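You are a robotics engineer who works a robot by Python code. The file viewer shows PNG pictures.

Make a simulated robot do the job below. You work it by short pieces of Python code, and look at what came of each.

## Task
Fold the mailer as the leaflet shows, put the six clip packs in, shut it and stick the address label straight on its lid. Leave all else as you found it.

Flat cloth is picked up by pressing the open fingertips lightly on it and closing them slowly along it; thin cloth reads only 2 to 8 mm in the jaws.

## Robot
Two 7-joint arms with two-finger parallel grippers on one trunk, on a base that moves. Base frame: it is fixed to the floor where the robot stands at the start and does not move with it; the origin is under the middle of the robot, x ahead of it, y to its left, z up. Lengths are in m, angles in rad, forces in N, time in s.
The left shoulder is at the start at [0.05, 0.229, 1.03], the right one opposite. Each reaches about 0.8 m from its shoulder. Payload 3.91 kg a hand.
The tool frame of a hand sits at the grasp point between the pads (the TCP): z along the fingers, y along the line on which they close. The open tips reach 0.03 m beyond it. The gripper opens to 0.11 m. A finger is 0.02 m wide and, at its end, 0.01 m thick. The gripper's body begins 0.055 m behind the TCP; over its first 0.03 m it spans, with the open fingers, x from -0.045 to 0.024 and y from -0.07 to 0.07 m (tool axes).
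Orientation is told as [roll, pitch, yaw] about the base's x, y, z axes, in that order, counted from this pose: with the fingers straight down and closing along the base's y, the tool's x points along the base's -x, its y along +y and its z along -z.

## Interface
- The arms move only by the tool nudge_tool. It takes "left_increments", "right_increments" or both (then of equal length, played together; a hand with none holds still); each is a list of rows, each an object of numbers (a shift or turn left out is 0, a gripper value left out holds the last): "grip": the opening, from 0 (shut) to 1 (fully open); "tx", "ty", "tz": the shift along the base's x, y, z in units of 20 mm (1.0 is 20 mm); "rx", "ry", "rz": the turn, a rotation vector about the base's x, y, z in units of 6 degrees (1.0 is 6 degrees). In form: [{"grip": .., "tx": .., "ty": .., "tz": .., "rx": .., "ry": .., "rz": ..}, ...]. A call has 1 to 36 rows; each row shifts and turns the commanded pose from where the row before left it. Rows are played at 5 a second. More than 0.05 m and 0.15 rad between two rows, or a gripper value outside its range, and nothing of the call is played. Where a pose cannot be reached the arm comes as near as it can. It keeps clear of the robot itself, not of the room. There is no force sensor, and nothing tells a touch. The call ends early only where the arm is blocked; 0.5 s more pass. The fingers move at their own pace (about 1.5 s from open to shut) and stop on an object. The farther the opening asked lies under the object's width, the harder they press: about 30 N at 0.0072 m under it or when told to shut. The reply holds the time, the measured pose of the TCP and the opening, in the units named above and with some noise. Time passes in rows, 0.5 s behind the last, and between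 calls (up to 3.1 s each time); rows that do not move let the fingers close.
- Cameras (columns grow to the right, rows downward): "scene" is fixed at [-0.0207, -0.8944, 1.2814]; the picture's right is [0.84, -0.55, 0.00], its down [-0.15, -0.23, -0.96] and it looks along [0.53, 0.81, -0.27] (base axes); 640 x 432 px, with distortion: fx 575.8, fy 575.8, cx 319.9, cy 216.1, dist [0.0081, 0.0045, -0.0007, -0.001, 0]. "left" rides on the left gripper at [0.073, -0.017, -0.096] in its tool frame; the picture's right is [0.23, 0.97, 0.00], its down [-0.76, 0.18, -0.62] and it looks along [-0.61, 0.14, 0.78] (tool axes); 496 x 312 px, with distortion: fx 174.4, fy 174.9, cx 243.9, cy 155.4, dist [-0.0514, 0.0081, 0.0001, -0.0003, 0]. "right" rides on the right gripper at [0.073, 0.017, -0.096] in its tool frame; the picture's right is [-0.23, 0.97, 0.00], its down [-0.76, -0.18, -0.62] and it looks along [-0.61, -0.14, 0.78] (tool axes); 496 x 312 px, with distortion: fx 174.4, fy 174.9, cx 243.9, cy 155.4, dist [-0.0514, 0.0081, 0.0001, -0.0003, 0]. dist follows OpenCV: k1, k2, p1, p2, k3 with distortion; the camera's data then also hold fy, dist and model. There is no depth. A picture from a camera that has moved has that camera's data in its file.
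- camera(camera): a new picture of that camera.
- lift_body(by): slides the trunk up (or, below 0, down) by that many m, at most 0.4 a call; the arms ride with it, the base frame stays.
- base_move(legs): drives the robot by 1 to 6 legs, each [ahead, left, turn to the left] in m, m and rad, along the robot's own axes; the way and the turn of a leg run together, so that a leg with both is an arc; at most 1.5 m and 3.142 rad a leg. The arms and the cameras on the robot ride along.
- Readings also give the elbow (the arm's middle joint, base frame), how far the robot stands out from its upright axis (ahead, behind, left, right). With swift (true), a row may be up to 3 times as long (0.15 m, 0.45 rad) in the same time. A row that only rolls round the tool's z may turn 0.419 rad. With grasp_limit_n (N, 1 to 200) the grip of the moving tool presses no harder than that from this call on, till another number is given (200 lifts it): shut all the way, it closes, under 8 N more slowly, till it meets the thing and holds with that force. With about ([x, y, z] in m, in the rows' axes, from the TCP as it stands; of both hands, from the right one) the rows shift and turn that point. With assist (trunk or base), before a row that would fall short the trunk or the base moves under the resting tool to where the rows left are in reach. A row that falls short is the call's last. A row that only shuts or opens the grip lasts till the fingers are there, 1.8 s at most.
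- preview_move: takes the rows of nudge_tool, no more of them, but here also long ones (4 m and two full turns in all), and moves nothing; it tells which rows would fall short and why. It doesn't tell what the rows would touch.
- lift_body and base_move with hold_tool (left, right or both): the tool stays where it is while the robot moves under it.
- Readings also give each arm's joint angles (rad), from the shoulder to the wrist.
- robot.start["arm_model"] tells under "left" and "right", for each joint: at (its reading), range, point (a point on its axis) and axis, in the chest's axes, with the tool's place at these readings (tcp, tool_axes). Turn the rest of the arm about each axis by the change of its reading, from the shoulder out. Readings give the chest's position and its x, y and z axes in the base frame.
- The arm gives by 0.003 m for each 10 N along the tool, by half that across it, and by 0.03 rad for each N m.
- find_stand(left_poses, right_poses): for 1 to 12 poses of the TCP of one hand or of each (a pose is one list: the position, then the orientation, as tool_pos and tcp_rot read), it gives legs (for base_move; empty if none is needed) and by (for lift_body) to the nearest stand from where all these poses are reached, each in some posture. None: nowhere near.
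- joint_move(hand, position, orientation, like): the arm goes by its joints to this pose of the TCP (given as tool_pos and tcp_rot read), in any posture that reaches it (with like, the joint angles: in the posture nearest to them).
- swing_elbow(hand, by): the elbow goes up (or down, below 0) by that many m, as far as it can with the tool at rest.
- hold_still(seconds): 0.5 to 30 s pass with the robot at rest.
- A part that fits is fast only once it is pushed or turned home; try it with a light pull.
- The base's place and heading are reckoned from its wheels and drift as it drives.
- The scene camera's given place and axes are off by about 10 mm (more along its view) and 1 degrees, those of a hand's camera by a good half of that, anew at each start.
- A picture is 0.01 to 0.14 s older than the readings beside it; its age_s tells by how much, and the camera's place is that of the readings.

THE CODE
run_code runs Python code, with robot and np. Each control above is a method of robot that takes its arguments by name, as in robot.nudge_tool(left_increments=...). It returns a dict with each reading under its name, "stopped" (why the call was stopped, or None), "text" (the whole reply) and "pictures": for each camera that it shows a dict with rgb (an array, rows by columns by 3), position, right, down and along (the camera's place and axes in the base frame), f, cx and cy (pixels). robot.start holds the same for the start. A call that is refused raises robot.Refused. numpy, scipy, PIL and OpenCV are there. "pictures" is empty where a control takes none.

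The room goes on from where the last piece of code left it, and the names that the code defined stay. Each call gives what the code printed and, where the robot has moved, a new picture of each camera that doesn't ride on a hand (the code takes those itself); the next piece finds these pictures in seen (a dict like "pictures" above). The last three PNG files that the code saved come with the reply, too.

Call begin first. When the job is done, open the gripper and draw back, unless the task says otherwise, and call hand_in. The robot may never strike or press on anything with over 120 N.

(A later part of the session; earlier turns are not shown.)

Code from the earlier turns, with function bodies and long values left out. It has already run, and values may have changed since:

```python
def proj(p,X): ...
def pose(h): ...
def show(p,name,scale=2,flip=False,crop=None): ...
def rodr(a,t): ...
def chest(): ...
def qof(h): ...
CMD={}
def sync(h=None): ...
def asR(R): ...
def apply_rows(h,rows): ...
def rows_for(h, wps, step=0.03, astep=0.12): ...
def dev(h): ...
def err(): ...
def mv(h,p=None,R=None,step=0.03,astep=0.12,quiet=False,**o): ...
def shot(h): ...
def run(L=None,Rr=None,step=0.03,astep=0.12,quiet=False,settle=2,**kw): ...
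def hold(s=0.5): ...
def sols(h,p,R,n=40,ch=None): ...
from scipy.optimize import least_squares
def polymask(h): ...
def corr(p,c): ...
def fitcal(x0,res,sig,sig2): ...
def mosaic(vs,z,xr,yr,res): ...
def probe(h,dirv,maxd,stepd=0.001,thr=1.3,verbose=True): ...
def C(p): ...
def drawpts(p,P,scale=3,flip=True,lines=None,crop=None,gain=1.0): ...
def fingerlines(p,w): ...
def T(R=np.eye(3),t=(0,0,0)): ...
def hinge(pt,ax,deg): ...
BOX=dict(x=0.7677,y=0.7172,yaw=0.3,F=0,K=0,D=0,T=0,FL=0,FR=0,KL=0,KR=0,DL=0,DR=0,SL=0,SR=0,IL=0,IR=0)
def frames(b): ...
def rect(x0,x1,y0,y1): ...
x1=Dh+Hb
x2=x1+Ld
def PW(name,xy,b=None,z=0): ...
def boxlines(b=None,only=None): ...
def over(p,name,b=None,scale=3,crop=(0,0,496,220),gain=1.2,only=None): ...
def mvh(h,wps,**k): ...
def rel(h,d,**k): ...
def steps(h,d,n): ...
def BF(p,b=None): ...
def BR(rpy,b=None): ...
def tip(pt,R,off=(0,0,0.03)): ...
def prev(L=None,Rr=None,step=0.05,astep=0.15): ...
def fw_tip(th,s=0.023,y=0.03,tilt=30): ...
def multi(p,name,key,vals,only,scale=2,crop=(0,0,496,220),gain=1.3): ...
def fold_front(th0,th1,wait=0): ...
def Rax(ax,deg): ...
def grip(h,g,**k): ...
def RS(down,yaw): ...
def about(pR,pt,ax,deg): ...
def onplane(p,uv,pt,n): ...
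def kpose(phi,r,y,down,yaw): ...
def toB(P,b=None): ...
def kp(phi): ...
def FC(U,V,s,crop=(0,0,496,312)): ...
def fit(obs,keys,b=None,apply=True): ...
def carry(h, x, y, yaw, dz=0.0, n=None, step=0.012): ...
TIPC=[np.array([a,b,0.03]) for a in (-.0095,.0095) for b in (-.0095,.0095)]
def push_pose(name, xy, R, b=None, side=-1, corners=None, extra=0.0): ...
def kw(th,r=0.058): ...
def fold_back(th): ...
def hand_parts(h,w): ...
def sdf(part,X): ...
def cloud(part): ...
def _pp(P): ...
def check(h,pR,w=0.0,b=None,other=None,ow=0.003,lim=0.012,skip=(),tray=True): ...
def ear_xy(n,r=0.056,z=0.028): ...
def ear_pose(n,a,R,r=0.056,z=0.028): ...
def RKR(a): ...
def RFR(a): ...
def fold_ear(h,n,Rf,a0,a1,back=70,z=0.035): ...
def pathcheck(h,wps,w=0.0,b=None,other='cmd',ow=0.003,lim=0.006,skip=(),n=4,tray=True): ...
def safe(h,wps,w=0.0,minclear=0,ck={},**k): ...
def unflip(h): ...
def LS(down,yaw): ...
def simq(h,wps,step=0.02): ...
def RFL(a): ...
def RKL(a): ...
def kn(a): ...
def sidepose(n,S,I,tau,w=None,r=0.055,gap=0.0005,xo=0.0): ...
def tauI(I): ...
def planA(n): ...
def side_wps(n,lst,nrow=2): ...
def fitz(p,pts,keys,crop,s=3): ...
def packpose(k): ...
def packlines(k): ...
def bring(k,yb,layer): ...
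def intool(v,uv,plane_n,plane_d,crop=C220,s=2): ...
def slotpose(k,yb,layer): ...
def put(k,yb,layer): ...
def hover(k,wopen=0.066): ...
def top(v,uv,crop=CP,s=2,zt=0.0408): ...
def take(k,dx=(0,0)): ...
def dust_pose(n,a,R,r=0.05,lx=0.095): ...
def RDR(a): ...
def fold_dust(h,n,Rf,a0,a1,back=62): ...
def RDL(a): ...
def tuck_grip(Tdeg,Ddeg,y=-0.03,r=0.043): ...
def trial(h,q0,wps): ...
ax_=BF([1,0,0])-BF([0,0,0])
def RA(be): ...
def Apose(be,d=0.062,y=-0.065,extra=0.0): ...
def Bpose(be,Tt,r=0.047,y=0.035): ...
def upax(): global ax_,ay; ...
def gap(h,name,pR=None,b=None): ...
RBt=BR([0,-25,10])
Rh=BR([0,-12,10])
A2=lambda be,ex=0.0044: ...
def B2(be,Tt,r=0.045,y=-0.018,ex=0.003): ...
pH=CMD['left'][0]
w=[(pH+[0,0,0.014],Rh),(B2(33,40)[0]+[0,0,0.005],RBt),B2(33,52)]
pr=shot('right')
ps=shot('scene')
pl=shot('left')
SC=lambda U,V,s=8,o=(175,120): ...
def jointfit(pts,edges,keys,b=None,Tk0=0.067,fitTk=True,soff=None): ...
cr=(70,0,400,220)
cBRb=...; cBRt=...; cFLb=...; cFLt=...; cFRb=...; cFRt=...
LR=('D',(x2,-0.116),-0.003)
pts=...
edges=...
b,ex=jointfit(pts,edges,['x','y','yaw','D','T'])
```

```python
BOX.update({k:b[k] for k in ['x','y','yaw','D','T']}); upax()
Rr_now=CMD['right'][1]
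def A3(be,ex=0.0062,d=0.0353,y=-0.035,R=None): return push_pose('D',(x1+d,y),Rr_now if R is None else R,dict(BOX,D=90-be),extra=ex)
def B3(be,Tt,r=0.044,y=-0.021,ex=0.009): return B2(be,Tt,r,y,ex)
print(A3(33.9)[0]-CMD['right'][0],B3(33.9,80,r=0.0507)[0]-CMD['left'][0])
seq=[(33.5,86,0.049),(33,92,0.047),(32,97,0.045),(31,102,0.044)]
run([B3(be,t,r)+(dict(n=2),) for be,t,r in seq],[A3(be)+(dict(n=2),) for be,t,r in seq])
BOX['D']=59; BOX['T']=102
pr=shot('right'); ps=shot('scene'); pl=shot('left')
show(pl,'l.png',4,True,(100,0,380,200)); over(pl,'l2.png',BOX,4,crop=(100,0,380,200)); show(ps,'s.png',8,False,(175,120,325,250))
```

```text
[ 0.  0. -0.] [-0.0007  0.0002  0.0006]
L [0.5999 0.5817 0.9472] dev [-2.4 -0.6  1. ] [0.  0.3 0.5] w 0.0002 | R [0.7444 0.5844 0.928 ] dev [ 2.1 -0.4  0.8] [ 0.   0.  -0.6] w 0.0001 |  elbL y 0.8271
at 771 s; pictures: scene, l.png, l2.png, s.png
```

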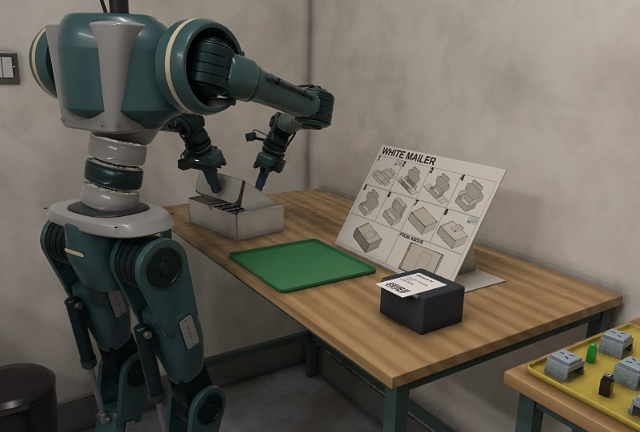

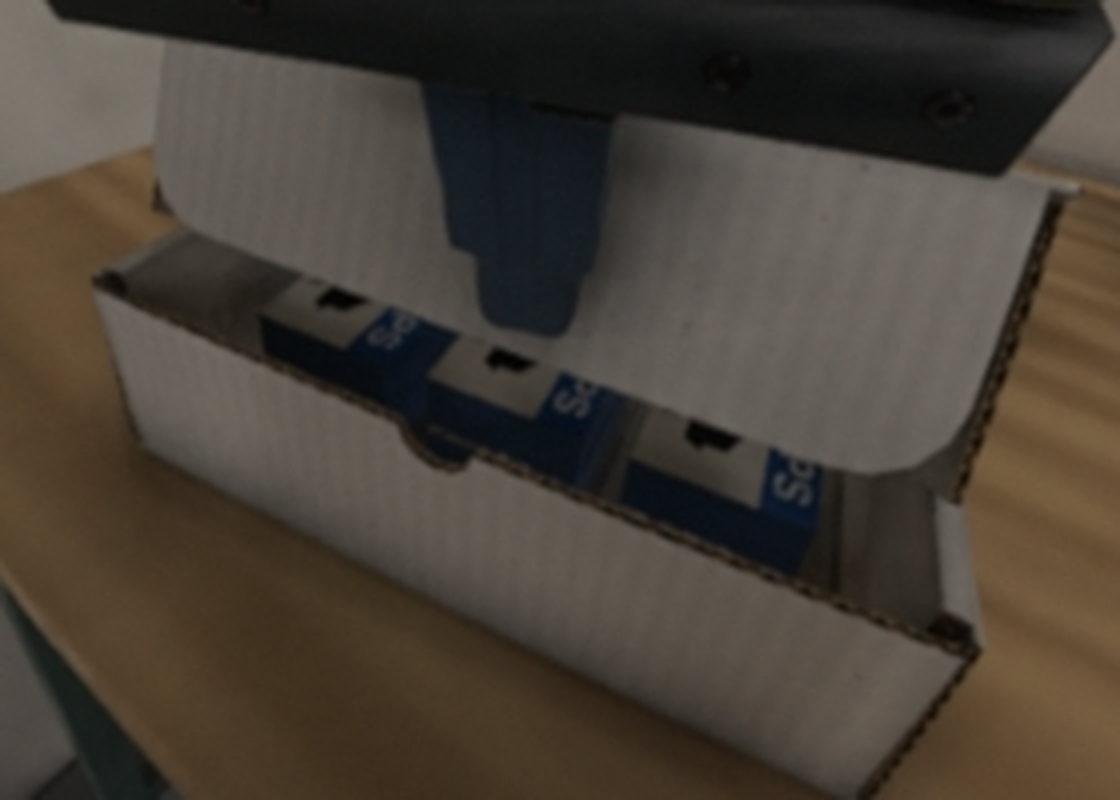

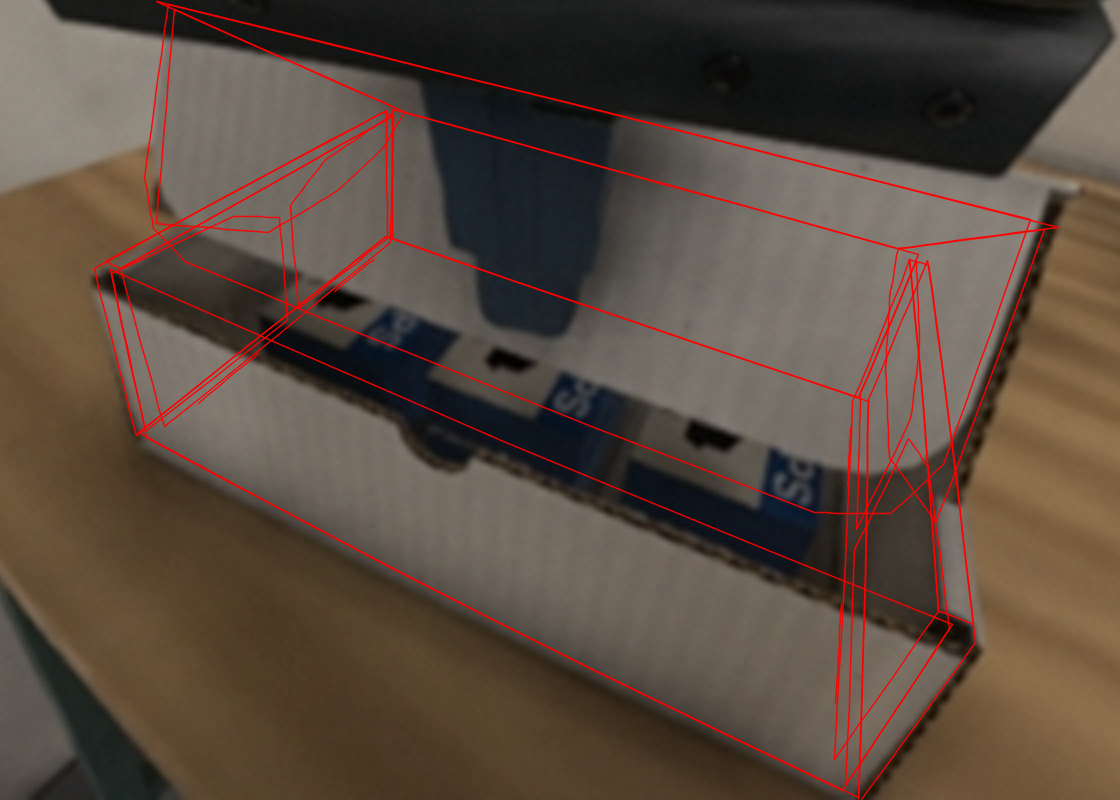

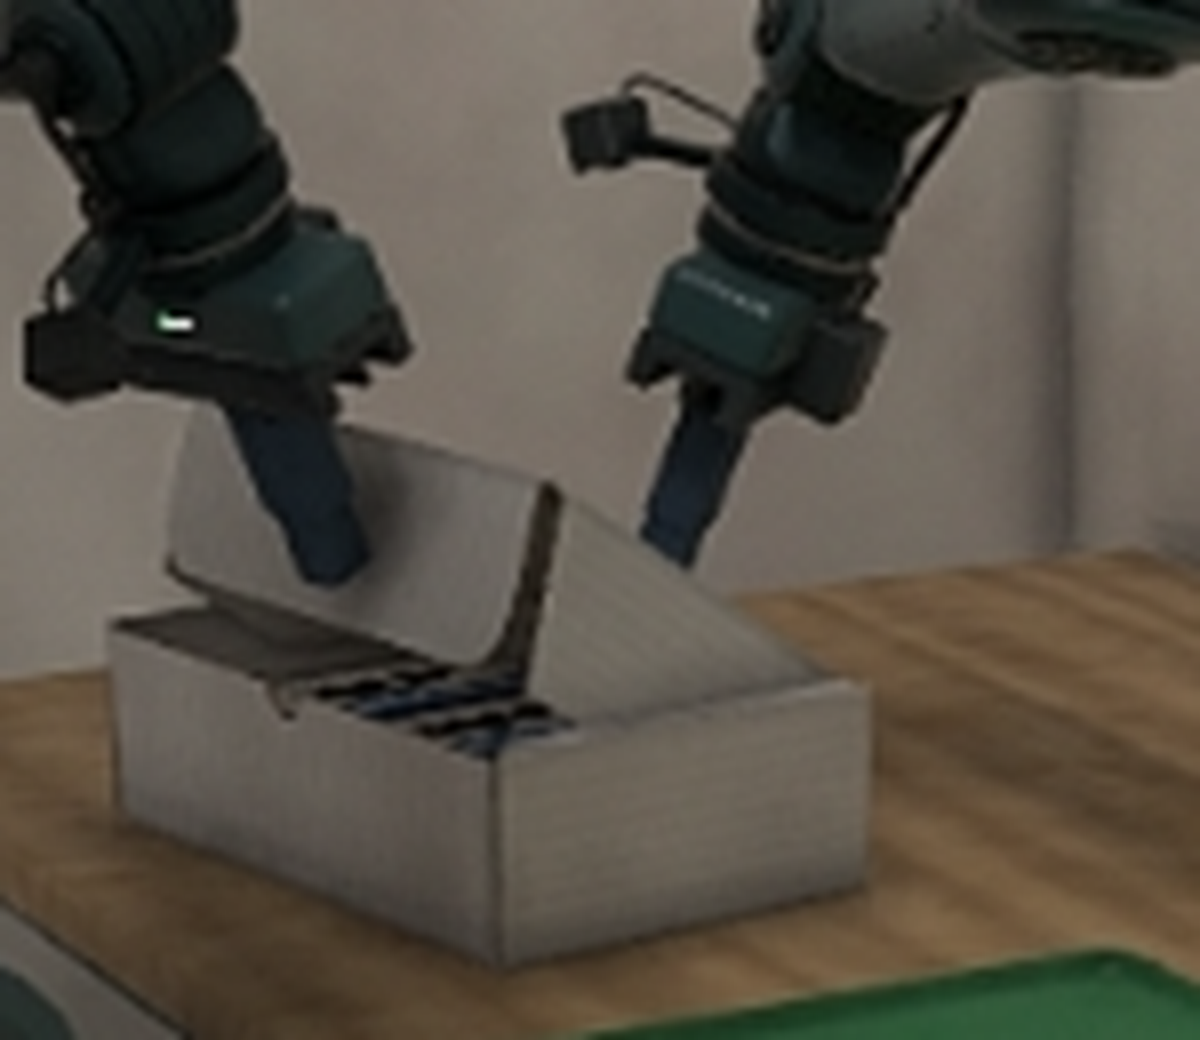

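```python
cr=(100,0,380,200)
pts=[(pl,FC(94,278,4,cr),cFLt),(pl,FC(142,443,4,cr),cFLb),(pl,FC(982,652,4,cr),cFRt),(pl,FC(1080,188,4,cr),LR),
 (ps,SC(107,622),cFLt),(ps,SC(116,812),cFLb),(ps,SC(497,760),cFRt),(ps,SC(500,968),cFRb),(ps,SC(870,686),cBRt),(ps,SC(866,886),cBRb),(ps,SC(556,484),LR)]
edges=[(pl,FC(300,278,4,cr)),(pl,FC(600,390,4,cr)),(pl,FC(800,457,4,cr)),(ps,SC(210,588)),(ps,SC(330,626)),(ps,SC(440,660))]
b,ex=jointfit(pts,edges,['x','y','yaw','D','T'])
print(gap('left','T',b=b),gap('left','T',CMD['left'],b=b),gap('right','D',b=b),gap('right','D',CMD['right'],b=b))
for be in (33,28,25,22,19,16):
    print(be,[toB(PW('T',(x2+0.068,0),dict(BOX,D=90-be,T=t),-0.003)).round(4)[[0,2]] for t in (98,102,106)])
```

```text
{'x': 0.6806, 'y': 0.6181, 'yaw': 9.1, 'D': 57.1, 'T': 101.4} soff [-4.56  3.74] Tk 0.0659
[ 0.8  3.6  1.9  1.5 -2.2  0.1  0.3  0.2 -1.4  0.4 -0.6  2.7 -0.6 -1.1
  0.8  2.1  1.2 -2.5  3.  -0.6 -2.3 -1.  -1.5 -0.4  1.6  0.  -0.1  0.1
 -0.   0.  -0. ]
(array([ 0.3614, -0.0204]), 0.0062) (array([ 0.3613, -0.0203]), 0.0089) (array([ 0.1915, -0.0342]), 0.006) (array([ 0.1928, -0.0335]), 0.0078)
33 [array([-0.0817,  0.1011]), array([-0.0774,  0.099 ]), array([-0.0729,  0.0973])]
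28 [array([-0.0831,  0.0869]), array([-0.0787,  0.0852]), array([-0.0741,  0.0839])]
25 [array([-0.0834,  0.0784]), array([-0.0789,  0.0769]), array([-0.0743,  0.0758])]
22 [array([-0.0833,  0.0698]), array([-0.0787,  0.0686]), array([-0.074 ,  0.0678])]
19 [array([-0.0827,  0.0613]), array([-0.078 ,  0.0603]), array([-0.0733,  0.0597])]
16 [array([-0.0816,  0.0528]), array([-0.0769,  0.0521]), array([-0.0722,  0.0517])]
at 771 s; pictures: none, as the robot has not moved
```

```python
BOX.update({k:b[k] for k in ['x','y','yaw','D','T']}); upax()
A4=lambda be,ex=0.0078:A3(be,ex=ex,d=0.036,y=-0.0335)
seq=[(31.5,103,0.048),(30,104,0.047),(28.5,104.5,0.046),(27,105,0.045)]
run([B3(be,t,r)+(dict(n=2),) for be,t,r in seq],[A4(be)+(dict(n=2),) for be,t,r in seq])
BOX['D']=63; BOX['T']=105
pr=shot('right'); ps=shot('scene'); pl=shot('left')
show(pl,'l.png',4,True,(100,0,380,200)); over(pr,'r.png',BOX,2,crop=(0,0,496,312)); show(ps,'s.png',8,False,(175,120,325,250))
```

```text
L [0.6005 0.5824 0.9357] dev [-1.6  0.8  1.5] [0.1 0.2 0.4] w 0.0002 | R [0.743  0.5838 0.9259] dev [ 2.5 -0.7  2. ] [-0.1  0.  -0.6] w 0.0001 |  elbL y 0.8271
at 773 s; pictures: scene, l.png, r.png, s.png
```

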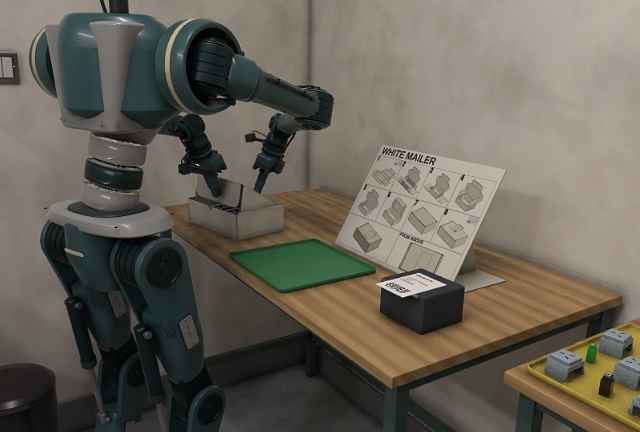

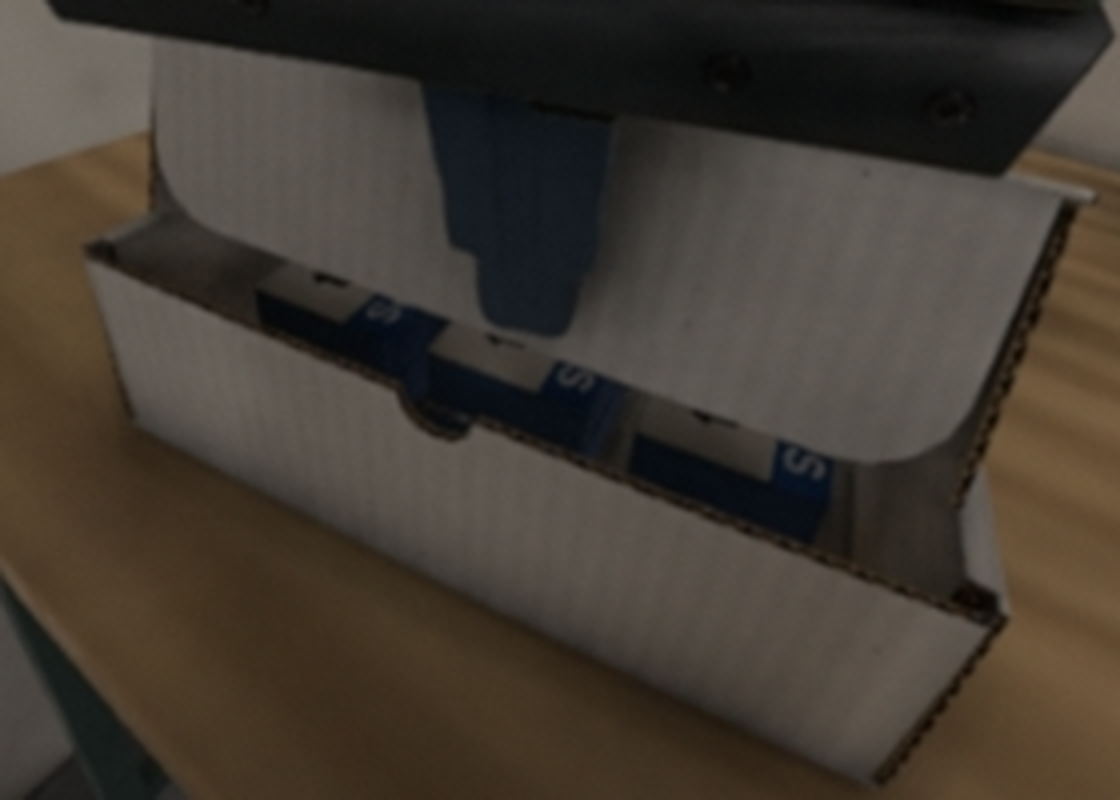

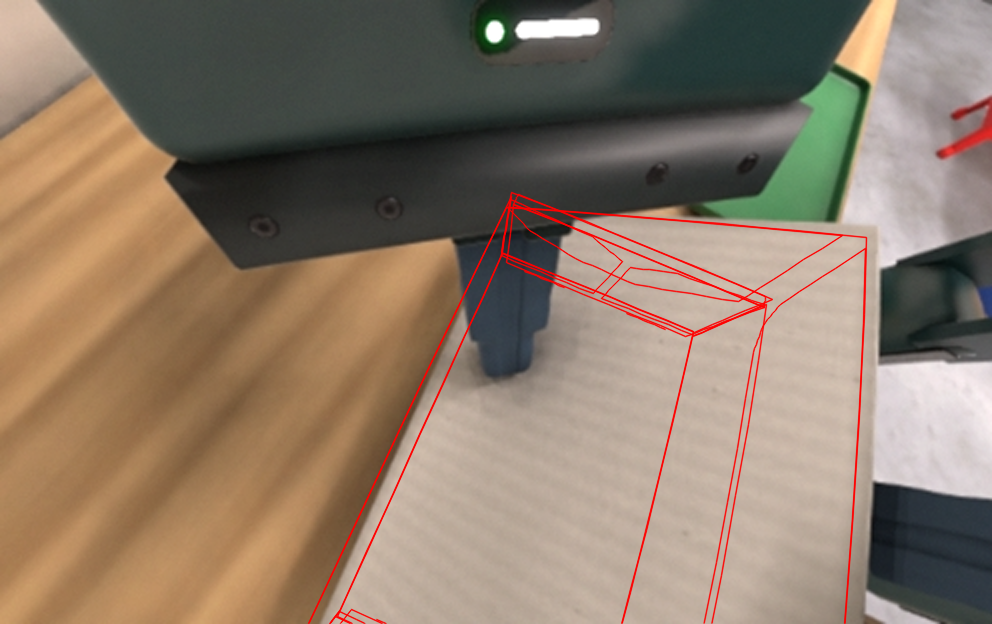

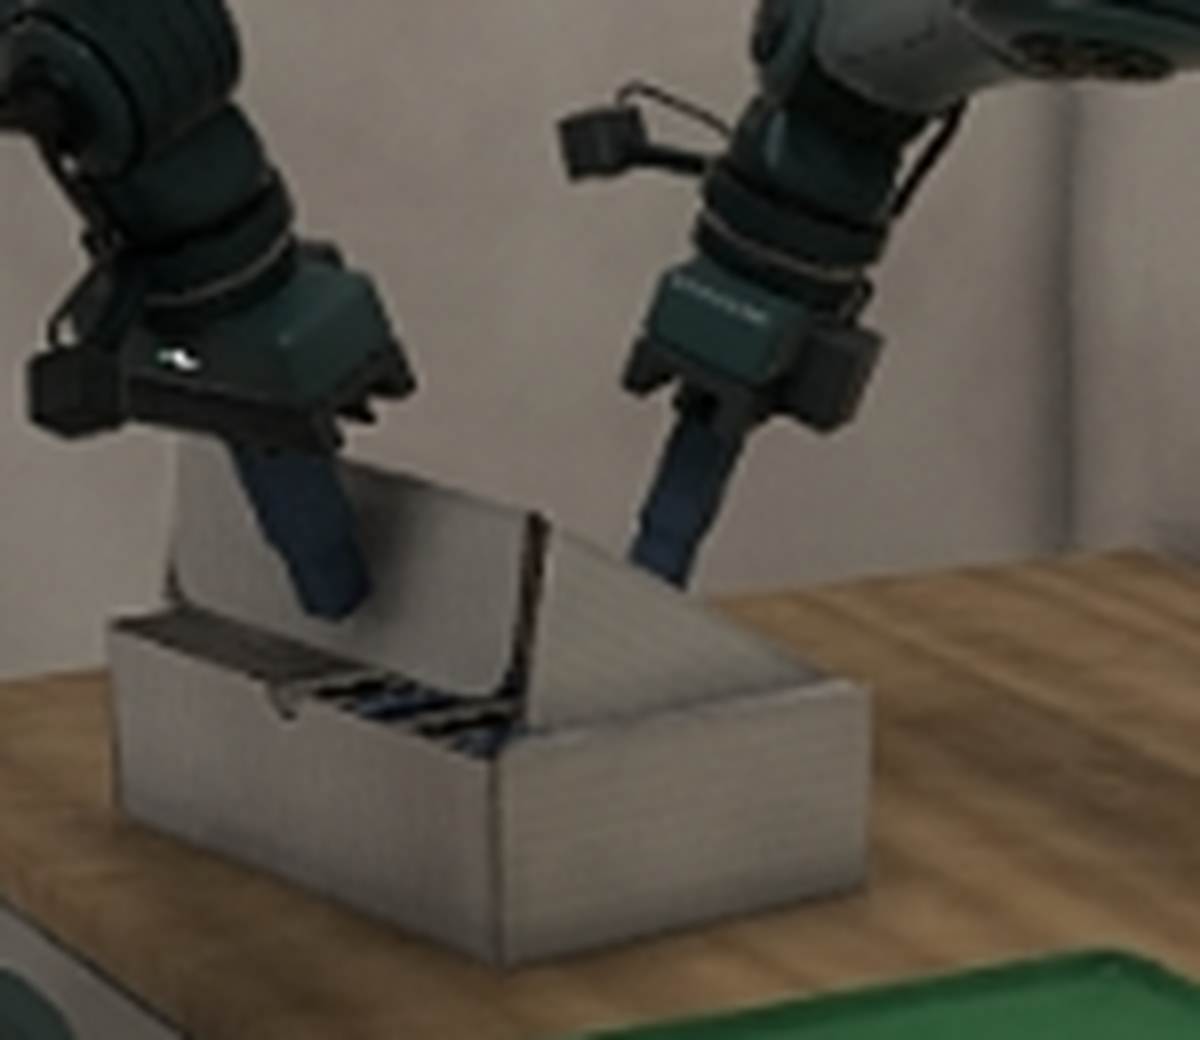

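```python
pts=[(pl,FC(85,246,4,cr),cFLt),(pl,FC(135,424,4,cr),cFLb),(pl,FC(1010,620,4,cr),cFRt),(pl,FC(878,788,4,cr),cFRb),(pl,FC(1097,196,4,cr),LR),
 (ps,SC(107,622),cFLt),(ps,SC(116,812),cFLb),(ps,SC(497,760),cFRt),(ps,SC(500,968),cFRb),(ps,SC(870,686),cBRt),(ps,SC(866,886),cBRb),(ps,SC(545,515),LR)]
edges=[(pl,FC(300,263,4,cr)),(pl,FC(620,383,4,cr)),(pl,FC(800,444,4,cr)),(ps,SC(210,615)),(ps,SC(340,655)),(ps,SC(440,688))]
b,ex=jointfit(pts,edges,['x','y','yaw','D','T'])
print(gap('left','T',b=b),gap('right','D',b=b),toB(PW('T',(x2+ex[2],0),b,-0.003)))
seq=[(25.5,105,0.043),(24,105,0.041),(22.5,105,0.039)]
run([B3(be,t,r)+(dict(n=2),) for be,t,r in seq],[A4(be-0.5*i-0.5)+(dict(n=2),) for i,(be,t,r) in enumerate(seq)])
BOX['D']=67; BOX['T']=105
pr=shot('right'); ps=shot('scene'); pl=shot('left')
show(pl,'l.png',4,True,(100,0,380,200)); over(pr,'r.png',BOX,2,crop=(0,0,496,312)); show(ps,'s.png',8,False,(175,120,325,250))
```

```text
{'x': 0.6806, 'y': 0.617, 'yaw': 9.2, 'D': 61.9, 'T': 105.2} soff [-4.68  3.6 ] Tk 0.0631
[ 0.8  3.7  1.8  2.5 -2.2  1.2 -1.3 -2.2  1.2  0.9 -1.5  0.3 -0.6  2.7
 -0.3 -1.2  1.   2.   1.4 -2.7  3.2 -0.8 -3.2 -0.2 -0.6 -0.4  0.8 -0.2
  0.2 -0.  -0.   0.  -0. ]
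(array([ 0.3587, -0.0187]), 0.0072) (array([ 0.1915, -0.0336]), 0.0056) [-0.0741 -0.0012  0.0893]
L [0.5979 0.5816 0.9294] dev [-2.9  0.2  1.1] [0.1 0.2 0.4] w 0.0002 | R [0.7414 0.5831 0.9238] dev [ 2.4 -1.2  3.5] [-0.  -0.  -0.6] w 0.0001 |  elbL y 0.825
at 775 s; pictures: scene, l.png, r.png, s.png
```

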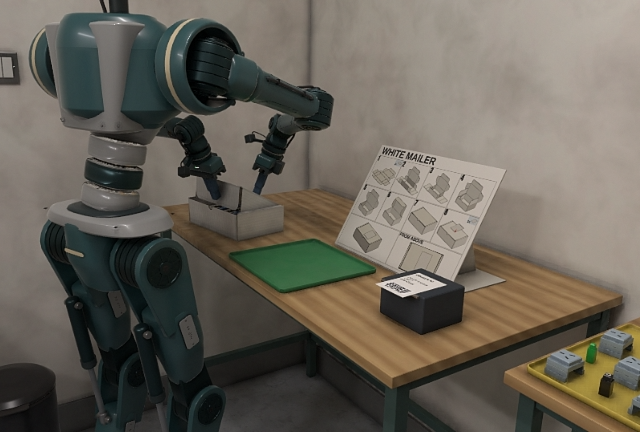

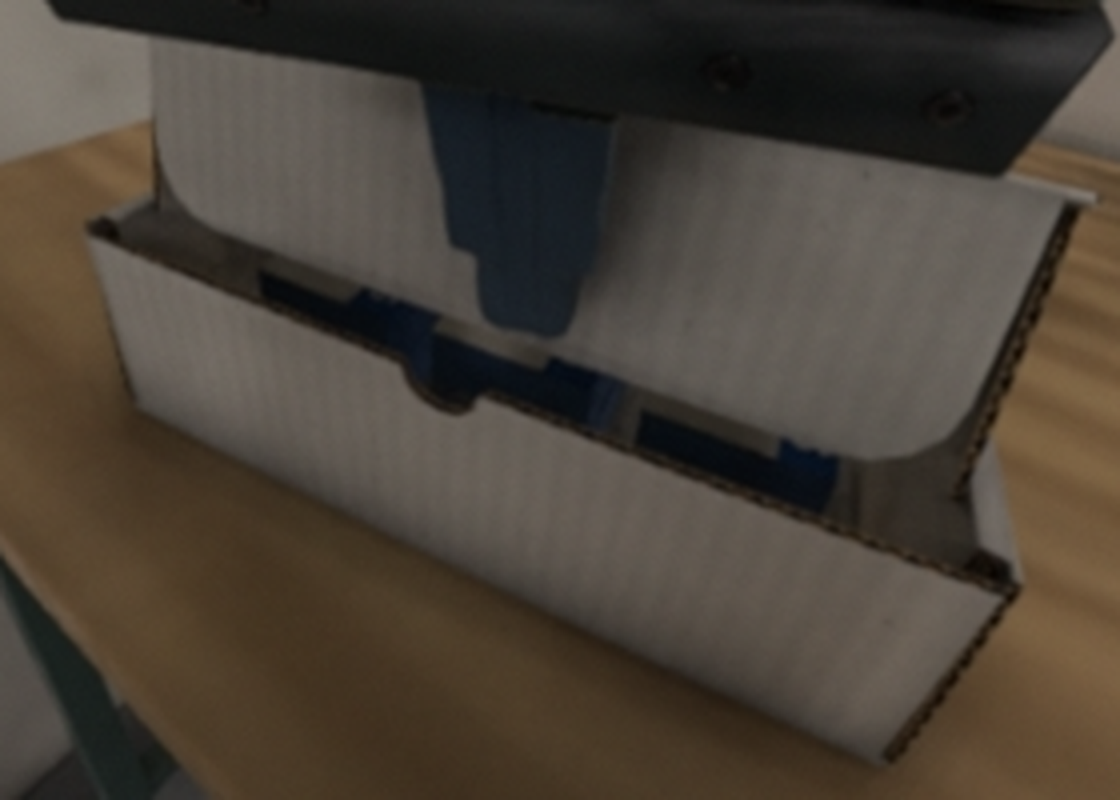

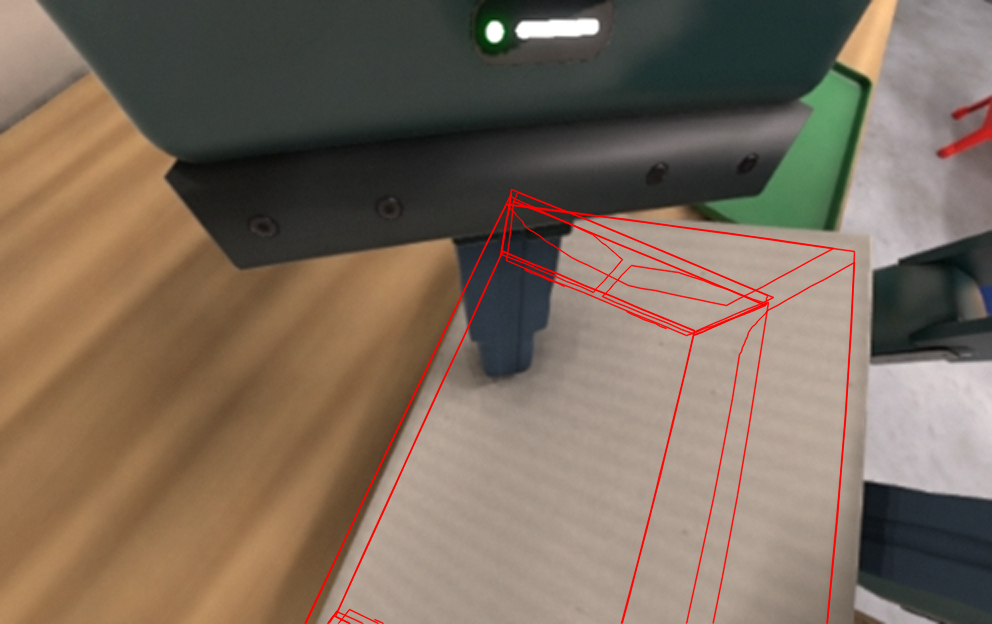

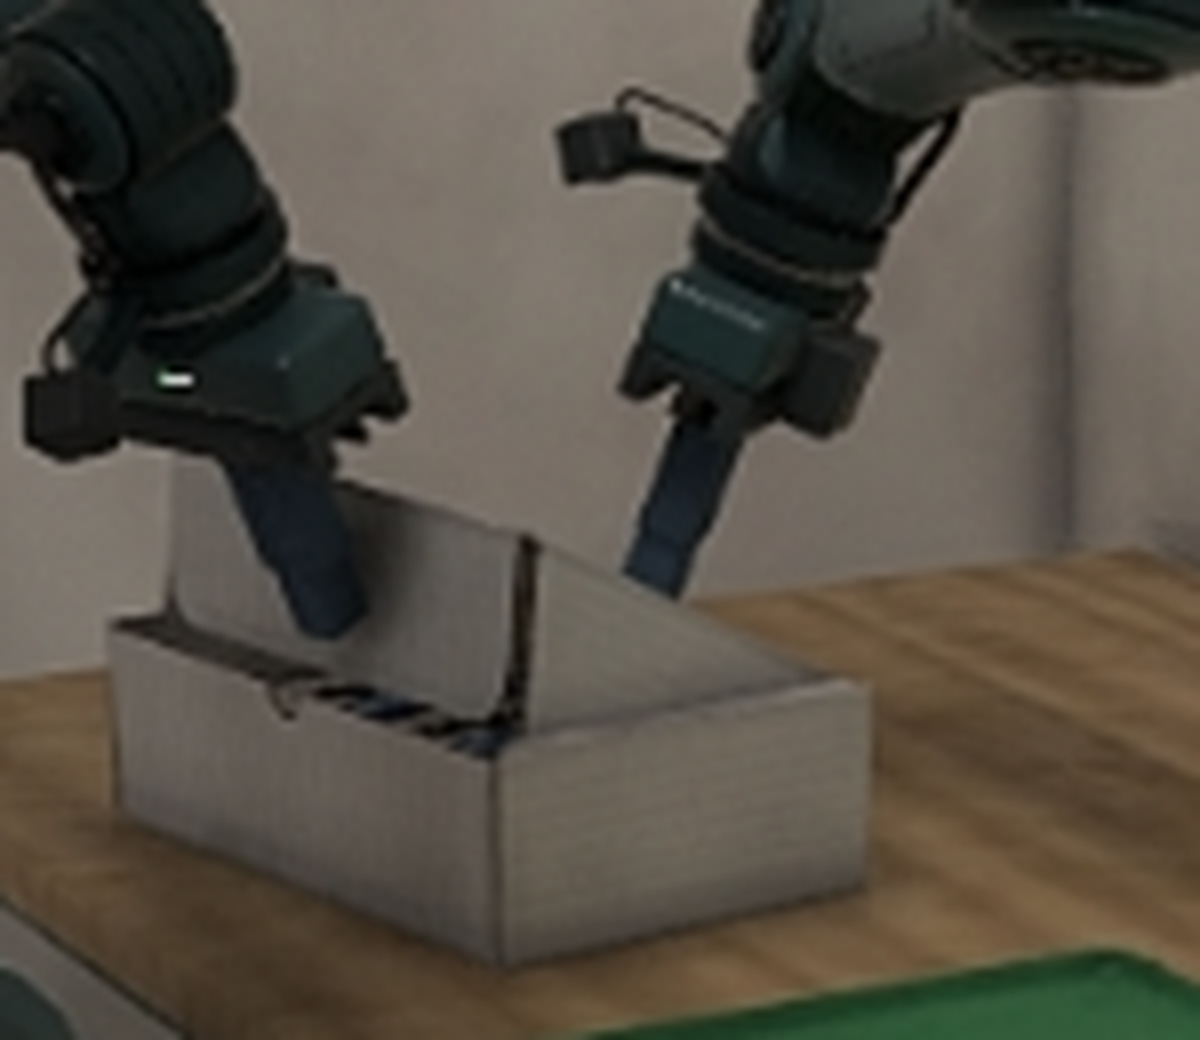

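```python
p,R=pose('left'); print([toB(p+R@c).round(4) for c in TIPC])
pL=CMD['left'][0]
run([(pL+[0,0,-0.004*i]-0.0003*i*ax_,RBt,dict(n=2)) for i in (1,2,3)],[A4(be)+(dict(n=2),) for be in (19.2,17.4,15.6)])
p,R=pose('left'); print([toB(p+R@c).round(4) for c in TIPC])
BOX['D']=69; BOX['T']=105
pr=shot('right'); ps=shot('scene'); pl=shot('left')
show(pl,'l.png',4,True,(100,0,380,200)); over(pr,'r.png',BOX,2,crop=(0,0,496,312)); show(ps,'s.png',8,False,(175,120,325,250))
```

```text
[array([-0.0647, -0.0277,  0.1031]), array([-0.0687, -0.0091,  0.1032]), array([-0.0816, -0.0313,  0.0952]), array([-0.0856, -0.0127,  0.0952])]
L [0.5989 0.5828 0.9162] dev [-1.   1.5 -0.1] [-0.   0.3  0.3] w 0.0002 | R [0.7403 0.5843 0.9216] dev [2.4 0.2 4.7] [-0.2  0.  -0.4] w 0.0001 |  elbL y 0.8263
[array([-0.0636, -0.0267,  0.0899]), array([-0.0676, -0.0082,  0.0899]), array([-0.0804, -0.0304,  0.082 ]), array([-0.0844, -0.0118,  0.082 ])]
at 776 s; pictures: scene, l.png, r.png, s.png
```

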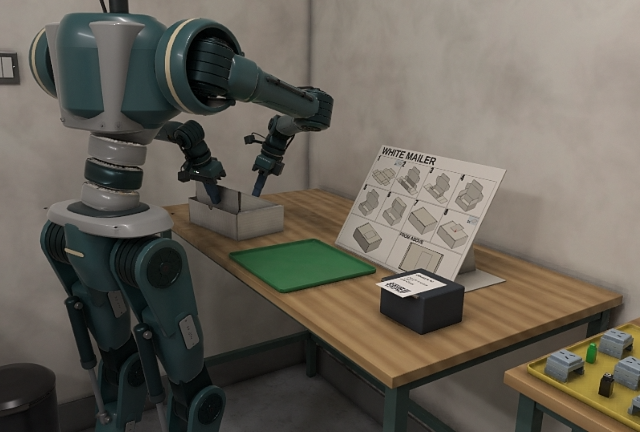

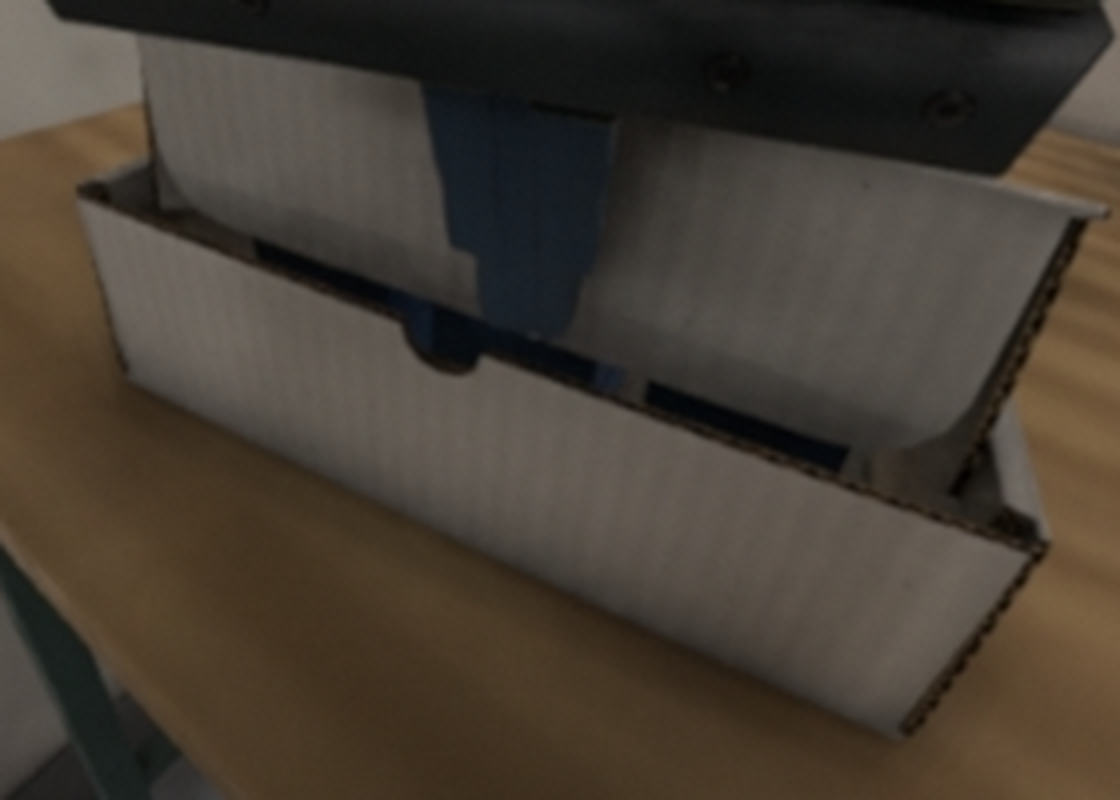

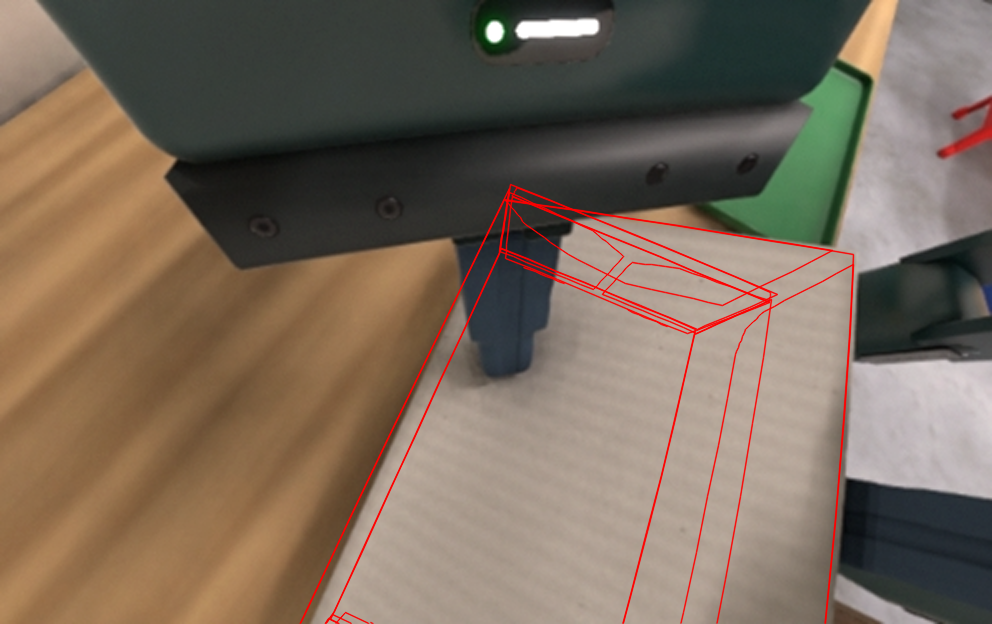

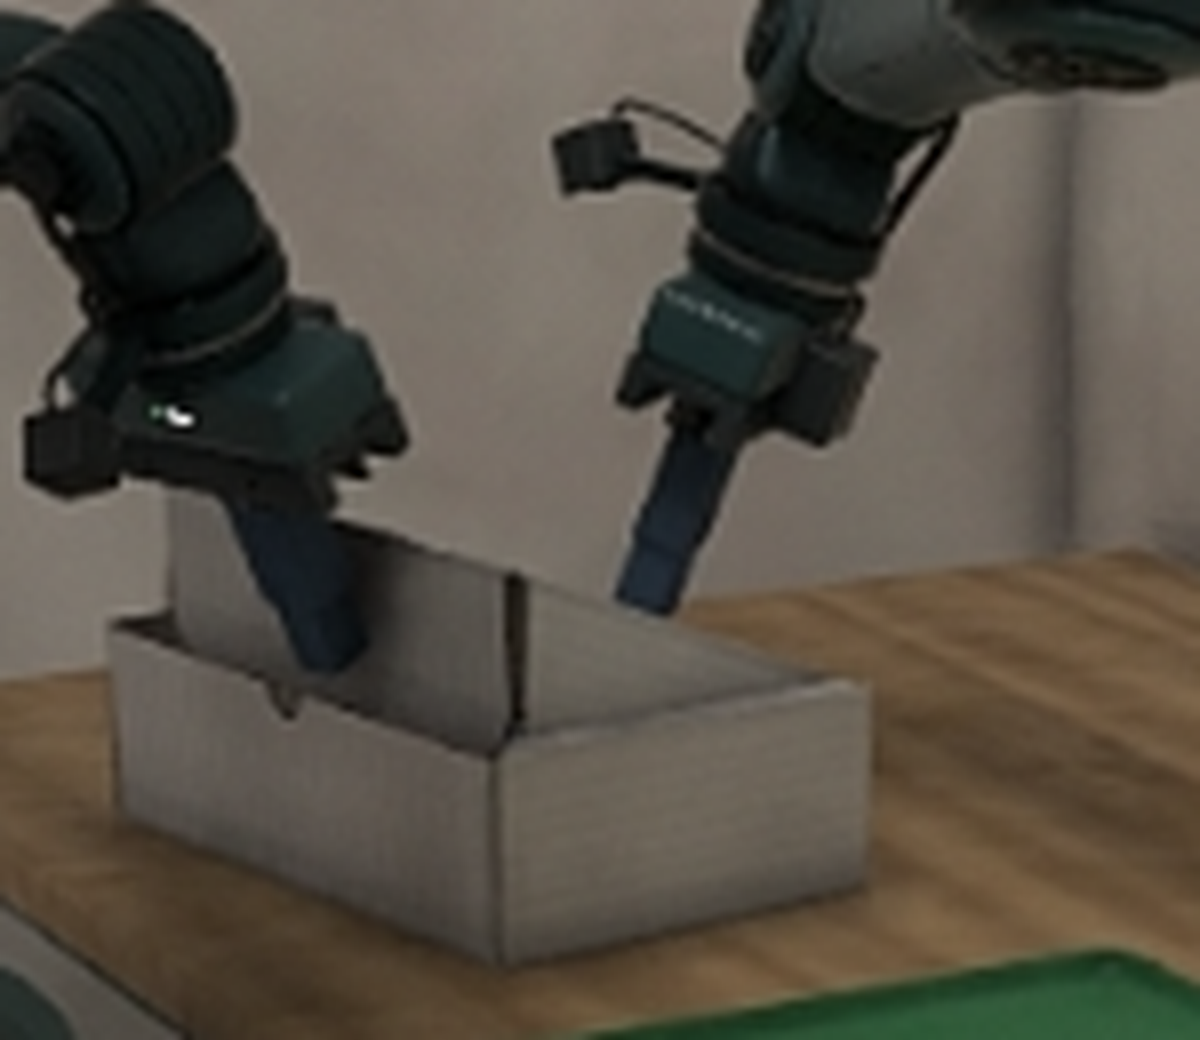

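```python
pL=CMD['left'][0]
run([(pL+[0,0,-0.003],RBt,dict(n=2))],[A4(13)+(dict(n=2),)])
pL=CMD['left'][0]
run([(pL-0.004*ax_,RBt,dict(n=2)),(pL-0.008*ax_,RBt,dict(n=2)),(pL-0.014*ax_+[0,0,0.001],RBt,dict(n=2)),(pL-0.025*ax_+[0,0,0.008],RBt,dict(n=2))],[A4(be)+(dict(n=2),) for be in (12,11,10,10)])
BOX['D']=72; BOX['T']=102
pr=shot('right'); ps=shot('scene'); pl=shot('left')
show(pl,'l.png',4,True,(100,0,380,200)); over(pr,'r.png',BOX,2,crop=(0,0,496,312)); show(ps,'s.png',8,False,(175,120,325,250))
```

```text
L [0.5987 0.5832 0.9145] dev [-1.2  1.9  1.2] [-0.   0.3  0.3] w 0.0002 | R [0.7401 0.5843 0.9211] dev [2.6 0.2 5.9] [-0.2  0.  -0.4] w 0.0001 |  elbL y 0.825
L [0.5758 0.5777 0.9224] dev [0.6 0.4 1.1] [-0.  -0.1  0.5] w 0.0002 | R [0.7368 0.5833 0.9173] dev [-0.4 -0.7  4. ] [-0.1 -0.  -0.5] w 0.0001 |  elbL y 0.8279
at 779 s; pictures: scene, l.png, r.png, s.png
```

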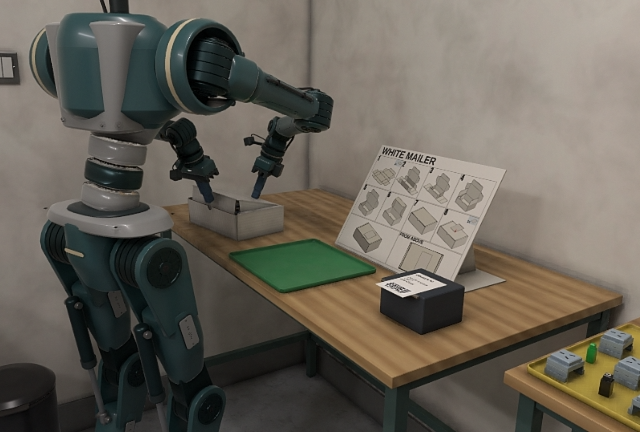

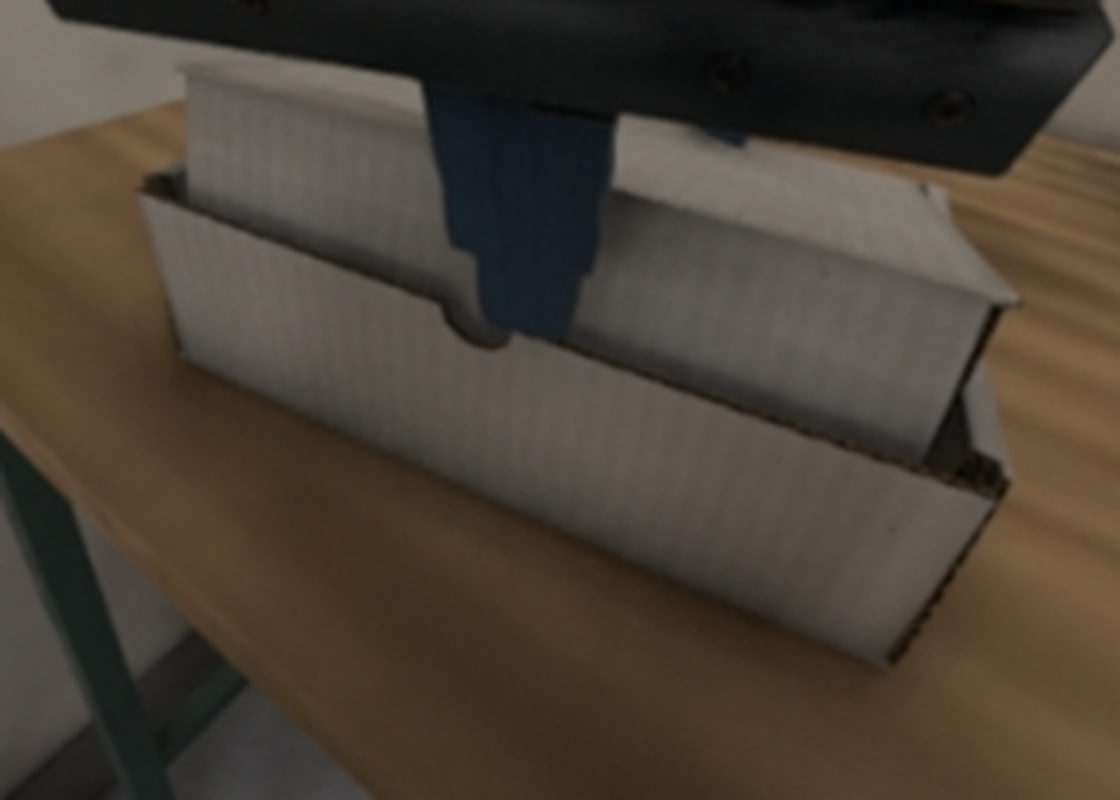

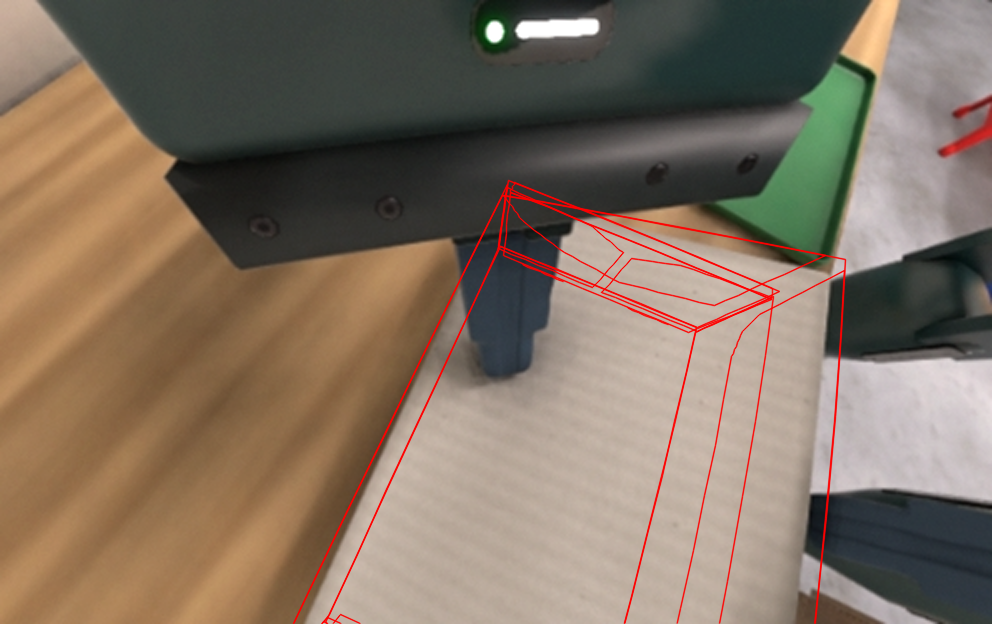

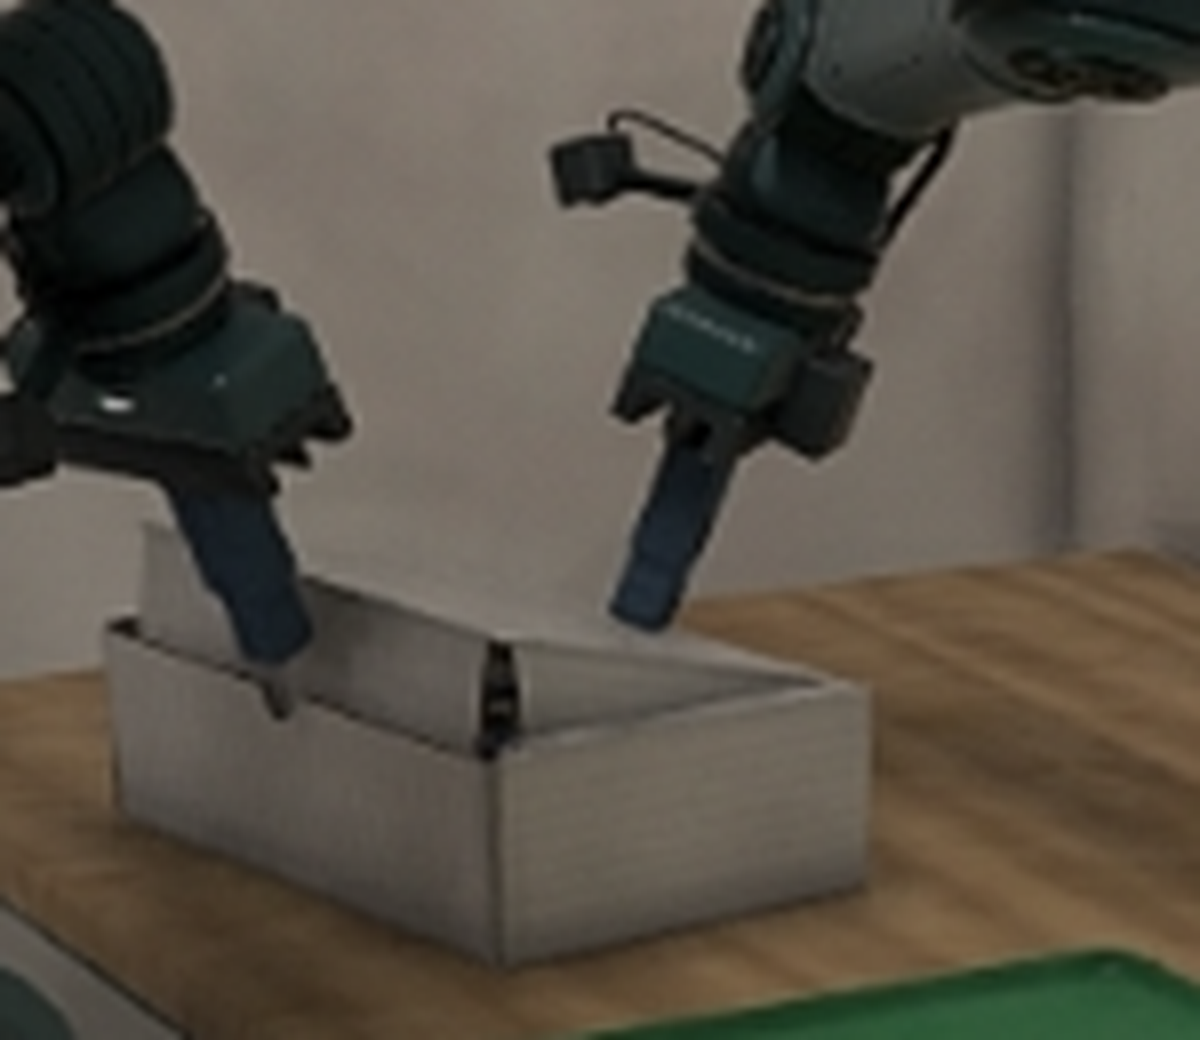

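```python
BOX['D']=77; BOX['T']=98
Rh=BR([0,-10,10])
Lp=lambda be,ex=0.003,d=0.135,y=0.0:push_pose('D',(x1+d,y),Rh,dict(BOX,D=90-be),extra=ex)
pL=CMD['left'][0]
w=[(pL+[0,0,0.045]+0.003*ax_,RBt),(Lp(20)[0],Rh),Lp(15)]
simq('left',w+[Lp(0)])
safe('left',w,step=0.012,ck=dict(lim=0.015))
mvh('left',[Lp(12)],step=0.003)
pR=CMD['right'][0]
mvh('right',[(pR+[0,0,0.012],None),(pR+[0.01,-0.02,0.05],None)],step=0.01)
mvh('left',[Lp(9),Lp(6),Lp(3)],step=0.003)
BOX['D']=87; BOX['T']=92
pr=shot('right'); ps=shot('scene'); pl=shot('left')
show(pl,'l.png',3,True,(40,0,420,220)); show(pr,'r.png',3,True,(0,0,380,220)); show(ps,'s.png',8,False,(175,120,325,250))
```

```text
[ 1.01  0.59 -1.55  2.3  -2.54  1.68 -1.54] e0 elb [0.4  0.83 1.12] wr [0.5  0.55 1.14]
[ 1.09  0.58 -1.42  1.98 -2.15  1.57 -1.85] e0 elb [0.41 0.83 1.14] wr [0.6  0.6  1.15]
[ 1.07  0.58 -1.44  1.98 -2.18  1.55 -1.85] e0 elb [0.41 0.83 1.14] wr [0.6  0.6  1.14]
[ 1.01  0.58 -1.49  1.94 -2.26  1.48 -1.85] e0 elb [0.4  0.83 1.12] wr [0.59 0.6  1.1 ]
L [0.6266 0.6106 0.9496] dev [-0.3  2.   0.9] [ 0.4 -0.1  0.1] w 0.0002 | R [0.7368 0.5834 0.9172] dev [-0.4 -0.6  3.9] [-0.1 -0.  -0.5] w 0.0001 |  elbL y 0.8355
L [0.6247 0.6116 0.9434] dev [-0.2  3.4  2. ] [ 0.4 -0.1  0.1] w 0.0002 | R [0.7367 0.5834 0.9171] dev [-0.5 -0.6  3.8] [-0.1 -0.  -0.5] w 0.0001 |  elbL y 0.8374
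L [0.6251 0.6118 0.9437] dev [0.2 3.6 2.3] [ 0.4 -0.2  0.2] w 0.0002 | R [0.7474 0.5651 0.9616] dev [ 0.2  1.1 -1.7] [-0.2  0.2 -0.6] w 0.0001 |  elbL y 0.8352
L [0.6208 0.6071 0.9198] dev [-0.7 -0.6  1. ] [0.5 0.  0.1] w 0.0002 | R [0.7469 0.5653 0.9615] dev [-0.3  1.3 -1.8] [-0.2  0.2 -0.6] w 0.0001 |  elbL y 0.8323
at 788 s; pictures: scene, l.png, r.png, s.png
```

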